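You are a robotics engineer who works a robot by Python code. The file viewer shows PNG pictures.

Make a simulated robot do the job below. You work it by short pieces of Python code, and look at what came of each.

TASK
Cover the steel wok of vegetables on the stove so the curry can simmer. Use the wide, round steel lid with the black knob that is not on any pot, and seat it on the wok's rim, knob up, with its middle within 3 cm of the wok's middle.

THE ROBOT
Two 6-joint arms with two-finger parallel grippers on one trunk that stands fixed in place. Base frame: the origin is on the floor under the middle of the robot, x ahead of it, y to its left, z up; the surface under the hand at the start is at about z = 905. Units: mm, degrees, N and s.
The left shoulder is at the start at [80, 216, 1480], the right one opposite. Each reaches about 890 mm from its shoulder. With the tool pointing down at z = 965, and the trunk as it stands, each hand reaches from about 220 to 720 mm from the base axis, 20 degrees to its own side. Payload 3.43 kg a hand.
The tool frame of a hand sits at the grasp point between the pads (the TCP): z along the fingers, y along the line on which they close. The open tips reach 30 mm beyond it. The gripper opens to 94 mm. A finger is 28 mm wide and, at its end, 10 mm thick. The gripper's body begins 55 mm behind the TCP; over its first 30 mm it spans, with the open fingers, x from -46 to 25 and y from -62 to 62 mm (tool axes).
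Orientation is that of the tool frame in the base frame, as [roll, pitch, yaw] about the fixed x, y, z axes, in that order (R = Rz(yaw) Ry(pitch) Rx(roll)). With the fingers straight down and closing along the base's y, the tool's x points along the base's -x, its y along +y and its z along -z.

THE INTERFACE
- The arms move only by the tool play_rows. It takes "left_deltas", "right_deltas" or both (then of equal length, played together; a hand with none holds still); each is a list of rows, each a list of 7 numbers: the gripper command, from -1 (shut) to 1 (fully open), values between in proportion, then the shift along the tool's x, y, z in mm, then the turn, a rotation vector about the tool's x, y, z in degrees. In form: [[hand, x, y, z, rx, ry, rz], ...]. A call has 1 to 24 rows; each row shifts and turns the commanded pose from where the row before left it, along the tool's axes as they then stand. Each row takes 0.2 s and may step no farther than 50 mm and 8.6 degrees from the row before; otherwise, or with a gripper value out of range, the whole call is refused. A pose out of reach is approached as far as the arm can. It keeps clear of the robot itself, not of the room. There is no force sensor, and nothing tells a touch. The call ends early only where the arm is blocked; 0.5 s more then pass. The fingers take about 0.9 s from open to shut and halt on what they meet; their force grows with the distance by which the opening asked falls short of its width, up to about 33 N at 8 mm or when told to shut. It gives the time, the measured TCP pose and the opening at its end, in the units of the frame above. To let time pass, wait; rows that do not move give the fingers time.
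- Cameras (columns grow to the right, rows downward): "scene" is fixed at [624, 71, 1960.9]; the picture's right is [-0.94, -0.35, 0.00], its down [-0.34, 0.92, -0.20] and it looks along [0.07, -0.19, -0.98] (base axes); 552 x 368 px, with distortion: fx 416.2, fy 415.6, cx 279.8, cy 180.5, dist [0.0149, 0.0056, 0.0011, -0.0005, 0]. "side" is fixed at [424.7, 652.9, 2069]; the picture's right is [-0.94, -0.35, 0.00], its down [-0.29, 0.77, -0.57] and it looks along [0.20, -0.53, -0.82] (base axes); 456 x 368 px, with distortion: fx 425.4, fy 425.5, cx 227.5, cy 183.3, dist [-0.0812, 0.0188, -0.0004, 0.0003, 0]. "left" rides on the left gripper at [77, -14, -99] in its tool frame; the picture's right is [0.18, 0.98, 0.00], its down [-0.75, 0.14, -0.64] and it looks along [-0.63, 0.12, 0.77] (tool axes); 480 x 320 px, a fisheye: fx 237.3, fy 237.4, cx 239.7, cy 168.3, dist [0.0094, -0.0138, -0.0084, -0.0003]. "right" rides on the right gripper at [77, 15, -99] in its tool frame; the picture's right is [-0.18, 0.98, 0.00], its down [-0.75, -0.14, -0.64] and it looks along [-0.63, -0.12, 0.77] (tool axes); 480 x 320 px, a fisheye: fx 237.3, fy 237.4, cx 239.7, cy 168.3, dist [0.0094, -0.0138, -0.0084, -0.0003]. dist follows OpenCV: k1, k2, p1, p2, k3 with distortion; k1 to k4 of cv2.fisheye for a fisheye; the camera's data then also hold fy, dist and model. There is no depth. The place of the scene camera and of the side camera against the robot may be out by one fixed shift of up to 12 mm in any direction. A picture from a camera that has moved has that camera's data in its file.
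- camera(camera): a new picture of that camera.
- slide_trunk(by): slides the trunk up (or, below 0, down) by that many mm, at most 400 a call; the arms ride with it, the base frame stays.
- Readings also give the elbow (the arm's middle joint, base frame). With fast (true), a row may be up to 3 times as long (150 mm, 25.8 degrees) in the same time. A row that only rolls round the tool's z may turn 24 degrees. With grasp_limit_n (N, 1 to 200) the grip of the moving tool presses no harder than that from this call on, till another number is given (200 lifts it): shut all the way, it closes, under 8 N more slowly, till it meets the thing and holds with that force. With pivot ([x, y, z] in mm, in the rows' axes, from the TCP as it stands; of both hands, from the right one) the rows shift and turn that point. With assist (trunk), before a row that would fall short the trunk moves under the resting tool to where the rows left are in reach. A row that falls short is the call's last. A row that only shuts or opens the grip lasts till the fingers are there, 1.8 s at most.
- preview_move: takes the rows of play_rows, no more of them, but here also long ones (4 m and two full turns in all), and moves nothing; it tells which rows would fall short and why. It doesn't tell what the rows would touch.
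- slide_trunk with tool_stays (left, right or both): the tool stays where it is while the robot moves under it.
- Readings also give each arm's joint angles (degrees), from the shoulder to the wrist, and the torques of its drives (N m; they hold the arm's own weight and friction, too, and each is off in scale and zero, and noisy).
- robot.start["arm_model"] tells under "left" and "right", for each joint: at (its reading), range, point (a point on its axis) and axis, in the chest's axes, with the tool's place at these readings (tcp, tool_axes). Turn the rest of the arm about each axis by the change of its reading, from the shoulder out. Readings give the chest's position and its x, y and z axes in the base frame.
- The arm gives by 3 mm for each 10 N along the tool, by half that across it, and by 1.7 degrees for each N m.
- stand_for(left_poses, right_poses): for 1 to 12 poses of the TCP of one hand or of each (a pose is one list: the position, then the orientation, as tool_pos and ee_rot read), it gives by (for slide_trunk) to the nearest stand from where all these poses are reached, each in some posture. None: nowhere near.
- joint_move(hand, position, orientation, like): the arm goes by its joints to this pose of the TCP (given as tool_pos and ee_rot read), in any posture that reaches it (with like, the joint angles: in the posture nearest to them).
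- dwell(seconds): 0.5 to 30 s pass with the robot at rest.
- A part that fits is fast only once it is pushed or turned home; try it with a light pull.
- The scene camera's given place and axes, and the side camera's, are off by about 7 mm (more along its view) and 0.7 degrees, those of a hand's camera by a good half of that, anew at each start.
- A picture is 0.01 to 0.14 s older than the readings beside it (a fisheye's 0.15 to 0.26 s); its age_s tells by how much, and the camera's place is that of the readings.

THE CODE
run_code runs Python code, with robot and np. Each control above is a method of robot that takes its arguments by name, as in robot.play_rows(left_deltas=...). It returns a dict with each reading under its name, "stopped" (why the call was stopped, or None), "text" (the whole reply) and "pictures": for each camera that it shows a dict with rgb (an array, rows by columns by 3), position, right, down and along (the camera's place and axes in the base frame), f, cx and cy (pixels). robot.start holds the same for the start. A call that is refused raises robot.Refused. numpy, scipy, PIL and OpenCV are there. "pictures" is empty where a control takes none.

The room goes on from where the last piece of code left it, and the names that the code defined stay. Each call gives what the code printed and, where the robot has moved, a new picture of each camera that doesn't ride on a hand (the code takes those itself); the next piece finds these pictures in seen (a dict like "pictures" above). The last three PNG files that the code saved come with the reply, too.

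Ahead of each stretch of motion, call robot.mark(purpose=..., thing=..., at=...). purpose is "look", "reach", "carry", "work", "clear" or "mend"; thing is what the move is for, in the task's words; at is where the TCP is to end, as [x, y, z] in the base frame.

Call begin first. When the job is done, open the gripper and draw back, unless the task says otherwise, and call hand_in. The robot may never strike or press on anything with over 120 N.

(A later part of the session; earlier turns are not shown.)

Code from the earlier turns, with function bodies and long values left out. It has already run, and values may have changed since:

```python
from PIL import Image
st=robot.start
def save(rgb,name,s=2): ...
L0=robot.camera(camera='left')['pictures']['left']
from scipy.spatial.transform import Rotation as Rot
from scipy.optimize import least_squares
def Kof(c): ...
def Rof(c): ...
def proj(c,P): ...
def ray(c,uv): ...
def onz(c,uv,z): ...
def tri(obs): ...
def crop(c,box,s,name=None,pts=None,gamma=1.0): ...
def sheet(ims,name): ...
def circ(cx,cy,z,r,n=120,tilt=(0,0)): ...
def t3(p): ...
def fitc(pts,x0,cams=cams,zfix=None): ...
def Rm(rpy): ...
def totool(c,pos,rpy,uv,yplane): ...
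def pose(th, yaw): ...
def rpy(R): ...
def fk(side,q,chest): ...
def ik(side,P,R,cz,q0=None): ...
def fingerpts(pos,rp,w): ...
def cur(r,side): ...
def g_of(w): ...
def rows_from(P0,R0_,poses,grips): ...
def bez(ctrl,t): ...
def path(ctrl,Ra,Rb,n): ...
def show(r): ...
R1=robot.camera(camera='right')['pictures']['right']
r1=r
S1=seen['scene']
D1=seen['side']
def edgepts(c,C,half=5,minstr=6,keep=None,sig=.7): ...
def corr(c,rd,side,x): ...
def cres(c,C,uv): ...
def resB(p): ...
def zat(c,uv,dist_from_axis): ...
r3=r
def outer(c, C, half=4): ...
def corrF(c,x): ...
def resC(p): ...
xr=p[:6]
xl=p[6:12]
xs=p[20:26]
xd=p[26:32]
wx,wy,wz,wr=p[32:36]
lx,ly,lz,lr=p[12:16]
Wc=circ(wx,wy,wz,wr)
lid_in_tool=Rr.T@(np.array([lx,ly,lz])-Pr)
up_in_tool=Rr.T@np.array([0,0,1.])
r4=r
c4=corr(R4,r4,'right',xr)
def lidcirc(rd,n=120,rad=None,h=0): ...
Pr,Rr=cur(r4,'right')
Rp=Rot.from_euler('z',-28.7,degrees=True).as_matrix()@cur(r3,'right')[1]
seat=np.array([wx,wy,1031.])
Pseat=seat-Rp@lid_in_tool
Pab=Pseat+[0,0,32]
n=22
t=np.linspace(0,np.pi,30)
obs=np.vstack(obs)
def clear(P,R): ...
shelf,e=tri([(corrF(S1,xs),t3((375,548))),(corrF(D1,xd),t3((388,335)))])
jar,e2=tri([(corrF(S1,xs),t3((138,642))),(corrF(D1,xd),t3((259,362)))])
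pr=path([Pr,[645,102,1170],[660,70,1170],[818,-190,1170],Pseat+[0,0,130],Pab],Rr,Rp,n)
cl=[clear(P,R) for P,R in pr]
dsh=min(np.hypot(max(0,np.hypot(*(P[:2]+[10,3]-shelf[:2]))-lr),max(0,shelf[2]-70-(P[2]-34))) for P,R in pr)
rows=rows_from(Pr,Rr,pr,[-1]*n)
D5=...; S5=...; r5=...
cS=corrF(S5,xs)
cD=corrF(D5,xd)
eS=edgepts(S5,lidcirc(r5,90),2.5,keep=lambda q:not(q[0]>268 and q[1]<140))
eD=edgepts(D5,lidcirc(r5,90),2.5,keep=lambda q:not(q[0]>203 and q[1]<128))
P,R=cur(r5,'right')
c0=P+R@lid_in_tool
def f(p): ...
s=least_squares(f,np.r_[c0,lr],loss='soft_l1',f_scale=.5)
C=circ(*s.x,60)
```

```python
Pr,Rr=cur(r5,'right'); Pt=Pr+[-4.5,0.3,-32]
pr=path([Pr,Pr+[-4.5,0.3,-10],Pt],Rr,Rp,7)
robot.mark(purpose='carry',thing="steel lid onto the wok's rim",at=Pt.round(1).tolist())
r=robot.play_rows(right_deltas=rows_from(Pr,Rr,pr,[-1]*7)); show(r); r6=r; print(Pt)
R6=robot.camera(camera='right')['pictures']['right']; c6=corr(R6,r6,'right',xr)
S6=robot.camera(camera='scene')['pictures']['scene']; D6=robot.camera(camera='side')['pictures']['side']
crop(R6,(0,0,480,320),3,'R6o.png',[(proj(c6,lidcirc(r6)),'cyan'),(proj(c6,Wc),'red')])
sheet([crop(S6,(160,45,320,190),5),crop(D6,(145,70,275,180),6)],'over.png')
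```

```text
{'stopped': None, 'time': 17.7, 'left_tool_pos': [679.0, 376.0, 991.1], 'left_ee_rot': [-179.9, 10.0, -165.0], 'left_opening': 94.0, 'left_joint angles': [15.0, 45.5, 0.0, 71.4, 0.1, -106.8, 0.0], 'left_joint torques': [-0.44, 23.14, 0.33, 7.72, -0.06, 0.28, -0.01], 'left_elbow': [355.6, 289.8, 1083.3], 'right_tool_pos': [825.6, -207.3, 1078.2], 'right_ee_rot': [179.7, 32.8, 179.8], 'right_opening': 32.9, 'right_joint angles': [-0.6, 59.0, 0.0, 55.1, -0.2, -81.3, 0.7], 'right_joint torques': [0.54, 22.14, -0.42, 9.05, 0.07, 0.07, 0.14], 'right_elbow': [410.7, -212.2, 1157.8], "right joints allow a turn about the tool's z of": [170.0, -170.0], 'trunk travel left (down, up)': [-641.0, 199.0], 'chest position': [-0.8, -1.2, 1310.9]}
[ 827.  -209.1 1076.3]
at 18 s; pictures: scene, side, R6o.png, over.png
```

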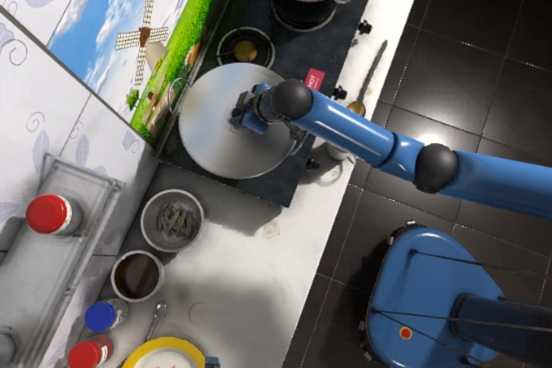

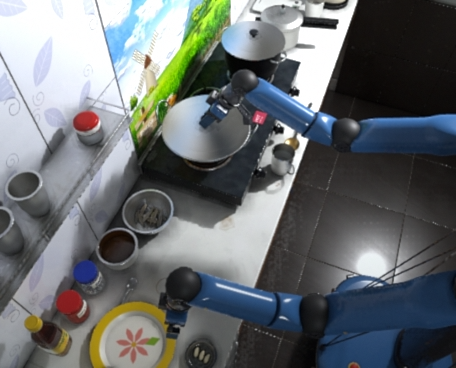

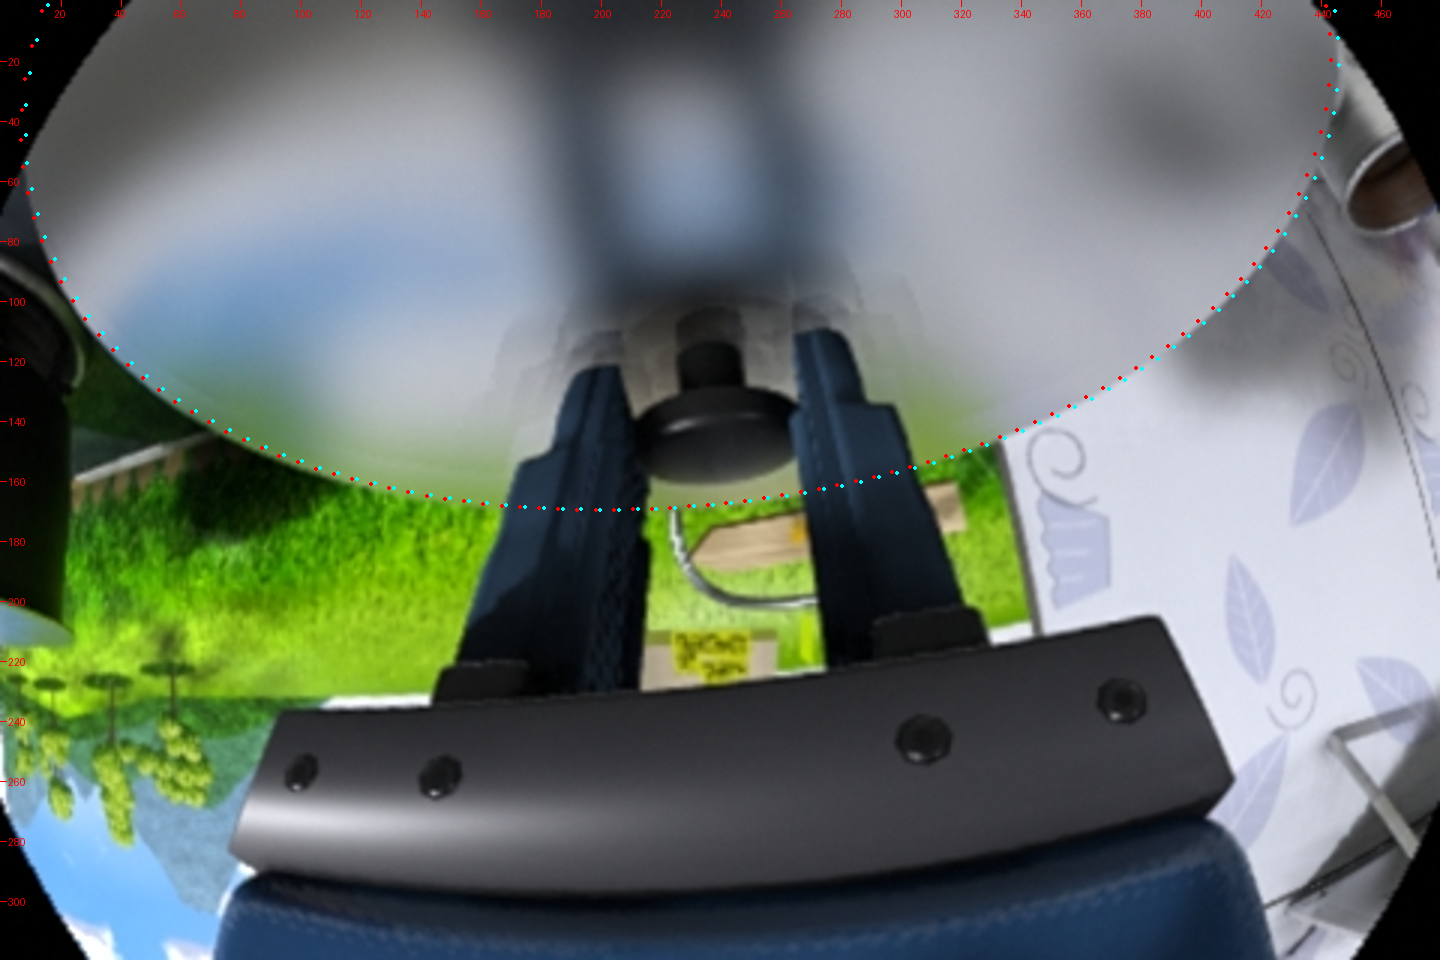

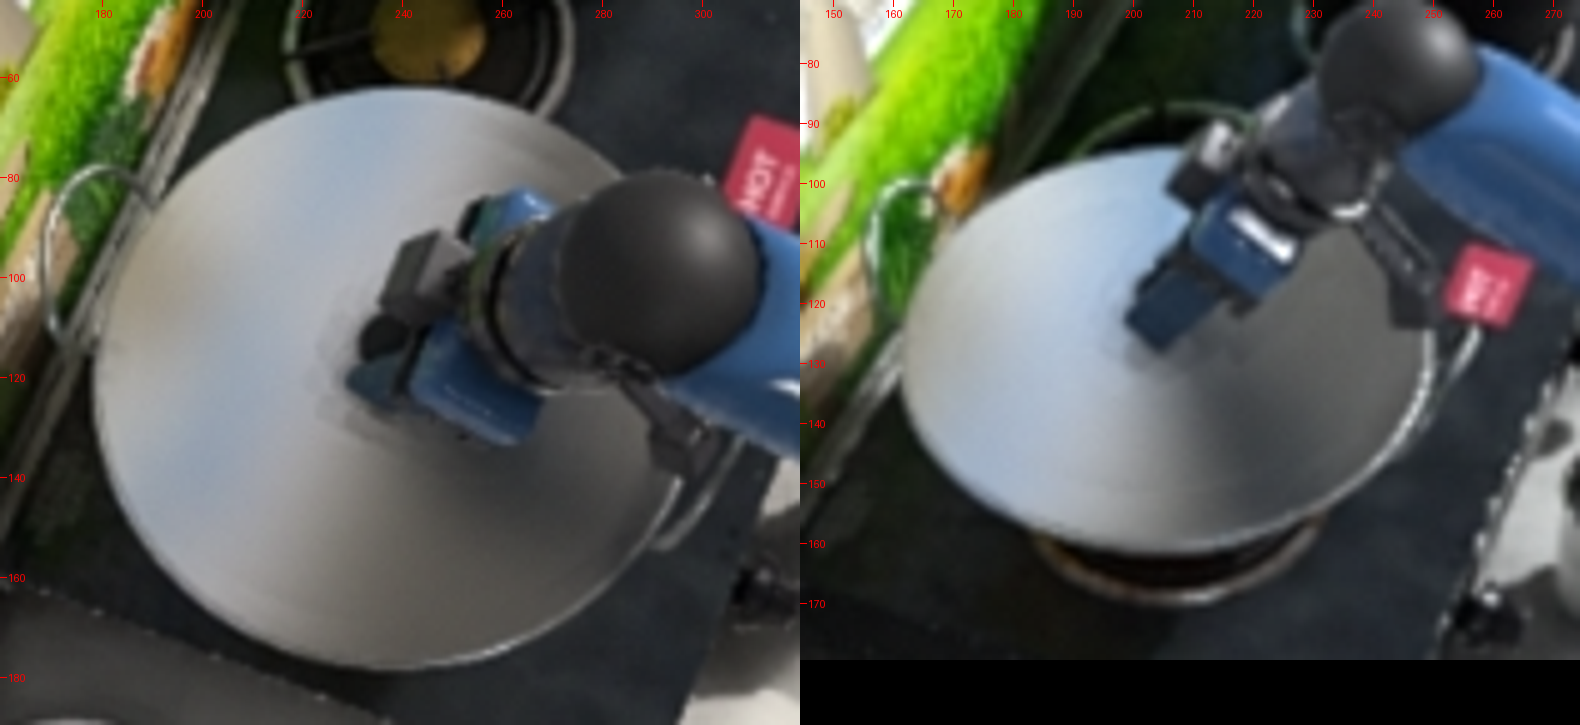

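```python
Pr,Rr=cur(r6,'right'); Pe=np.array([665.,-208,1205])
pr=path([Pr,Pr+[-35,0,85],Pe],Rr,Rr,9)
rows=[[g_of(62),0,0,0,0,0,0]]+rows_from(Pr,Rr,pr,[g_of(w) for w in (70,78,86,94,94,94,94,94,94)])
pv=robot.preview_move(right_deltas=rows)['text']; print(pv)
if 'every row' in pv:
    robot.mark(purpose='clear',thing='steel lid on the wok',at=Pe.tolist())
    r=robot.play_rows(right_deltas=rows); show(r); r7=r
    R7=robot.camera(camera='right')['pictures']['right']; c7=corr(R7,r7,'right',xr)
    S7=robot.camera(camera='scene')['pictures']['scene']; D7=robot.camera(camera='side')['pictures']['side']
    crop(R7,(0,0,480,320),3,'R7o.png',[(proj(c7,Wc),'red')])
    sheet([crop(S7,(160,45,320,190),5,None,[(proj(cS,circ(wx,wy,wz,wr,40)),'red'),(proj(cS,[wx,wy,1063]),'red')]),crop(D7,(145,70,275,180),6,None,[(proj(cD,circ(wx,wy,wz,wr,40)),'red'),(proj(cD,[wx,wy,1063]),'red')])],'over.png')
    sheet([Image.fromarray(np.asarray(S1['rgb'])).resize((828,552)),Image.fromarray(np.asarray(S7['rgb'])).resize((828,552))],'cmp.png')
```

```text
right hand would fall short: row 8, 9, 10 (row 8: joint 5 at its end (1 is at the shoulder); short by 11.0 mm and 0.0 degrees; the last pose is in reach with the trunk moved by 100.0 mm; with assist the robot looks for a place from which the rows are in reach)
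at 18 s; pictures: scene, side
```

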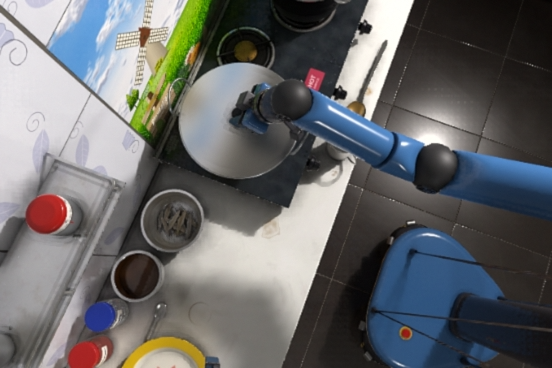

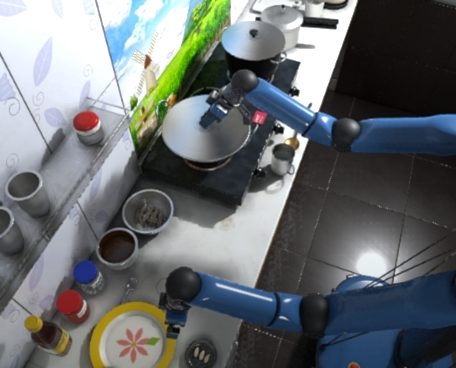

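```python
Pe=np.array([680.,-208,1200])
pr=path([Pr,Pr+[-30,0,85],Pe],Rr,pose(43,0),9)
rows=[[g_of(62),0,0,0,0,0,0]]+rows_from(Pr,Rr,pr,[g_of(w) for w in (70,78,86,94,94,94,94,94,94)])
print([(P+R@np.array([77,15,-99])).round(0).tolist() for P,R in pr])
pv=robot.preview_move(right_deltas=rows)['text']; print(pv)
if 'every row' in pv:
    robot.mark(purpose='clear',thing='steel lid on the wok',at=Pe.tolist())
    r=robot.play_rows(right_deltas=rows); show(r); r7=r
    R7=robot.camera(camera='right')['pictures']['right']; c7=corr(R7,r7,'right',xr)
    S7=robot.camera(camera='scene')['pictures']['scene']; D7=robot.camera(camera='side')['pictures']['side']
    crop(R7,(0,0,480,320),3,'R7o.png',[(proj(c7,Wc),'red')])
    sheet([crop(S7,(160,45,320,190),5,None,[(proj(cS,circ(wx,wy,wz,wr,40)),'red'),(proj(cS,[wx,wy,1063]),'red')]),crop(D7,(145,70,275,180),6,None,[(proj(cD,circ(wx,wy,wz,wr,40)),'red'),(proj(cD,[wx,wy,1063]),'red')])],'over.png')
    sheet([Image.fromarray(np.asarray(S1['rgb'])).resize((828,552)),Image.fromarray(np.asarray(S7['rgb'])).resize((828,552))],'cmp.png')
```

```text
[[705.0, -192.0, 1125.0], [697.0, -192.0, 1138.0], [682.0, -192.0, 1158.0], [660.0, -192.0, 1178.0], [632.0, -193.0, 1195.0], [603.0, -193.0, 1207.0], [578.0, -193.0, 1215.0], [562.0, -193.0, 1219.0], [556.0, -193.0, 1220.0]]
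every row is in reach
{'stopped': None, 'time': 21.7, 'left_tool_pos': [679.0, 376.4, 991.0], 'left_ee_rot': [-180.0, 10.0, -165.0], 'left_opening': 94.0, 'left_joint angles': [15.0, 45.5, 0.0, 71.4, 0.1, -106.8, 0.0], 'left_joint torques': [-0.28, 23.76, 0.75, 7.65, -0.07, 0.28, -0.01], 'left_elbow': [359.0, 287.8, 1083.8], 'right_tool_pos': [681.2, -208.4, 1198.4], 'right_ee_rot': [-179.4, 42.6, -179.6], 'right_opening': 93.8, 'right_joint angles': [-1.0, 45.6, 0.0, 107.4, -1.2, -110.4, 0.1], 'right_joint torques': [0.06, 18.65, -0.35, 6.45, -0.04, 0.7, 0.19], 'right_elbow': [363.9, -209.1, 1083.9], "right joints allow a turn about the tool's z of": [170.0, -170.0], 'trunk travel left (down, up)': [-641.0, 199.0], 'chest position': [-0.5, -1.2, 1310.8]}
at 22 s; pictures: scene, side, R7o.png, over.png, cmp.png
```

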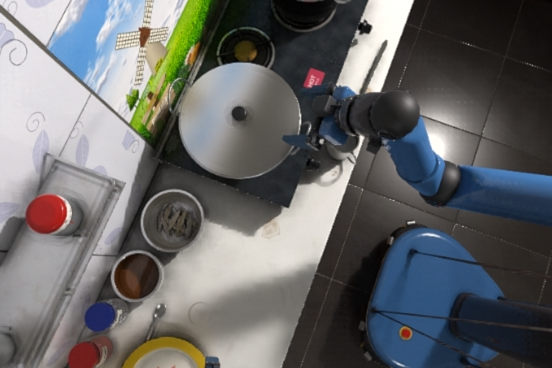

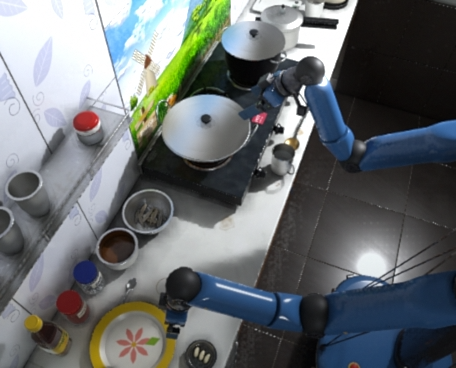

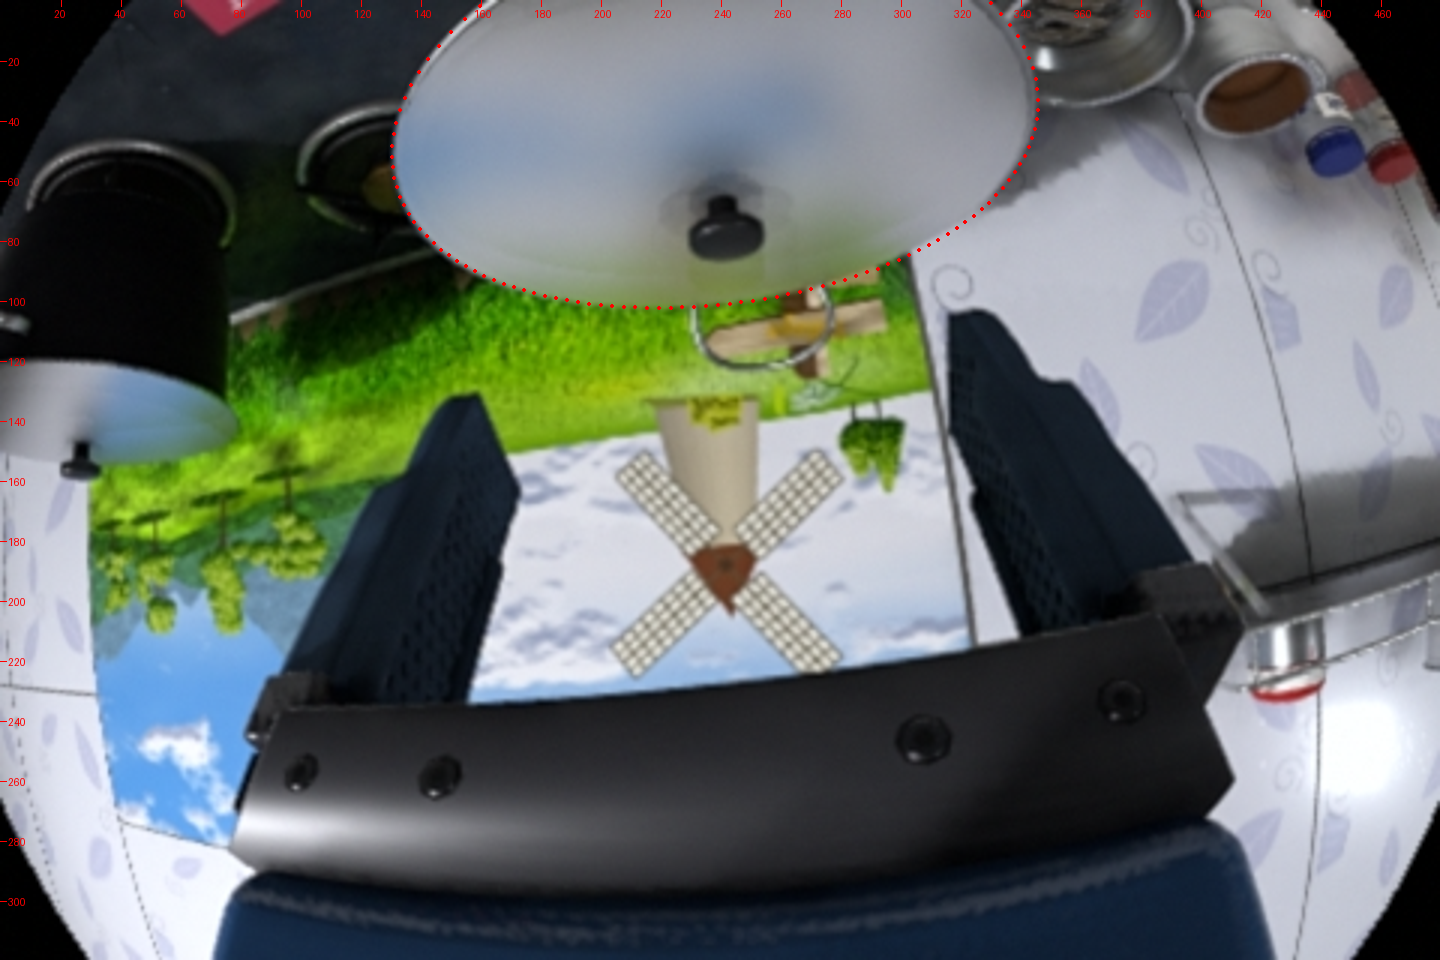

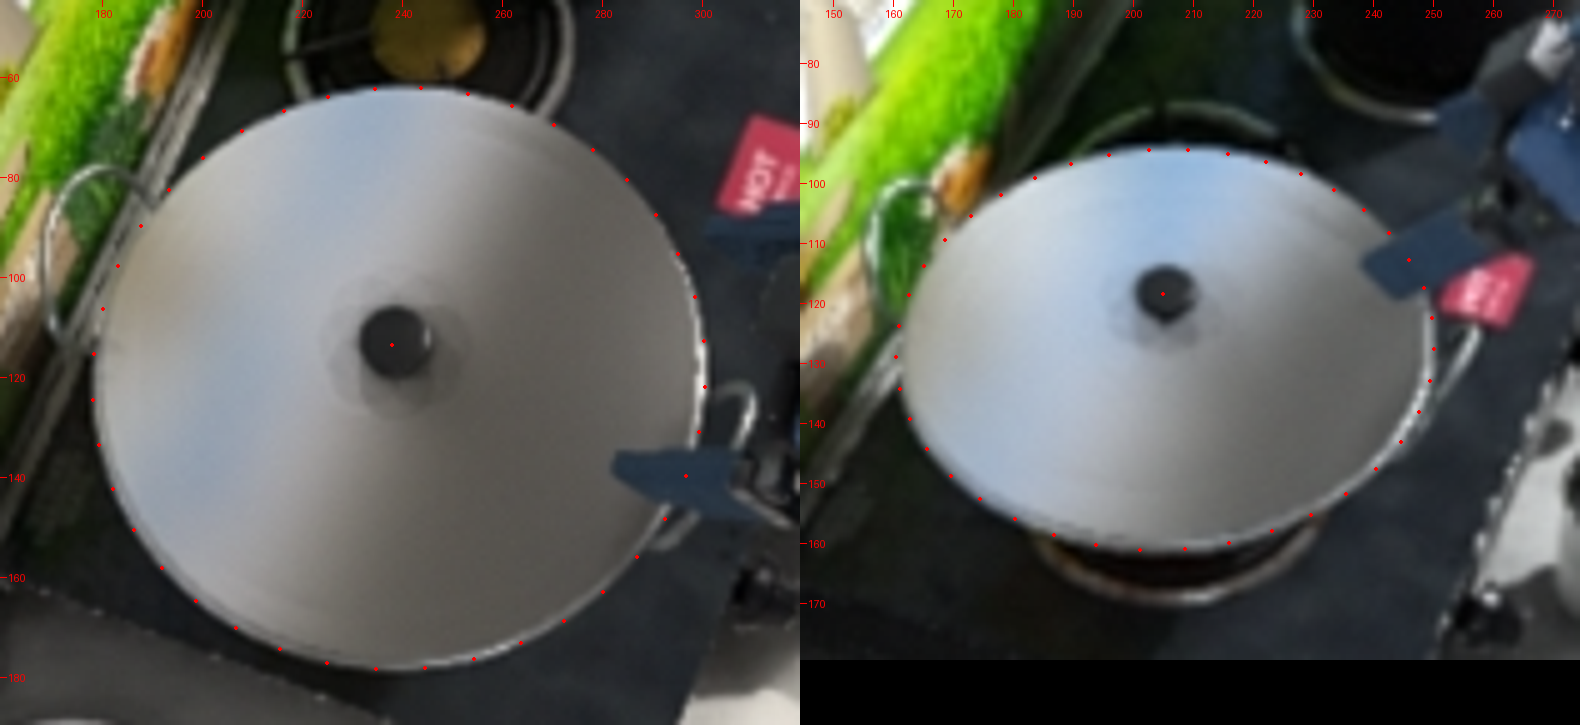

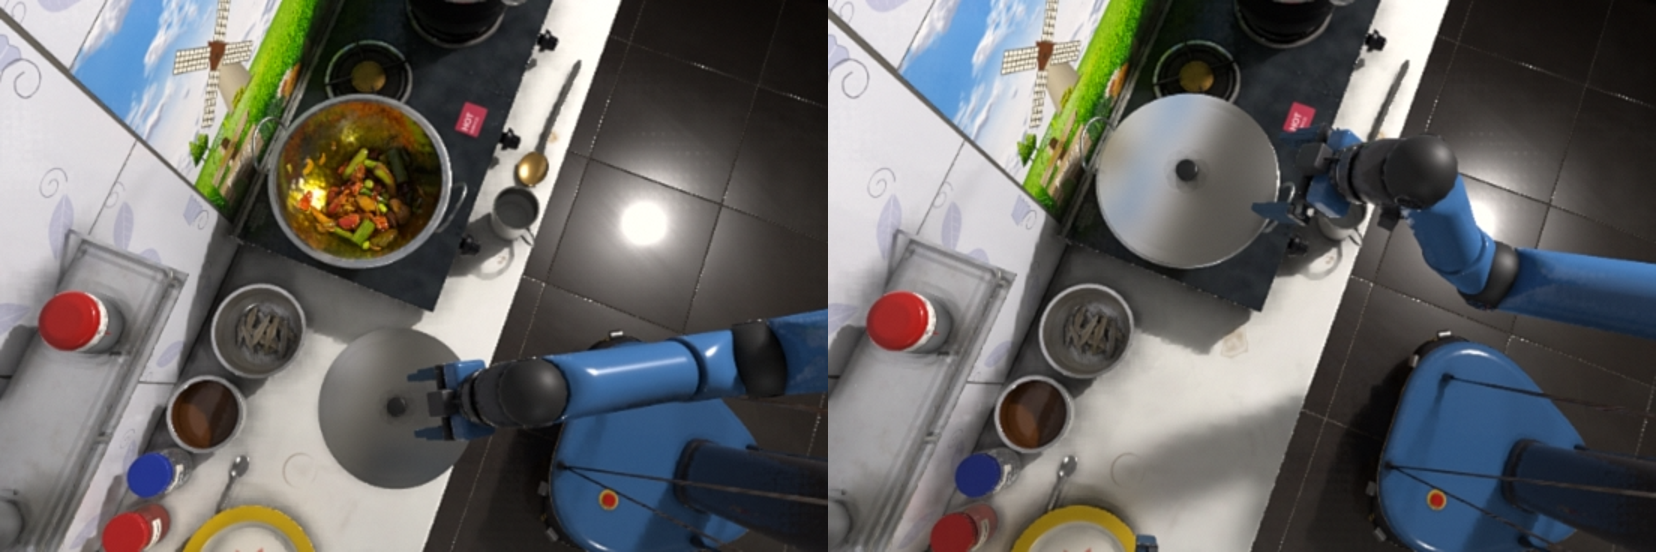

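Request:
hand_in()

```text
Handed in.
```

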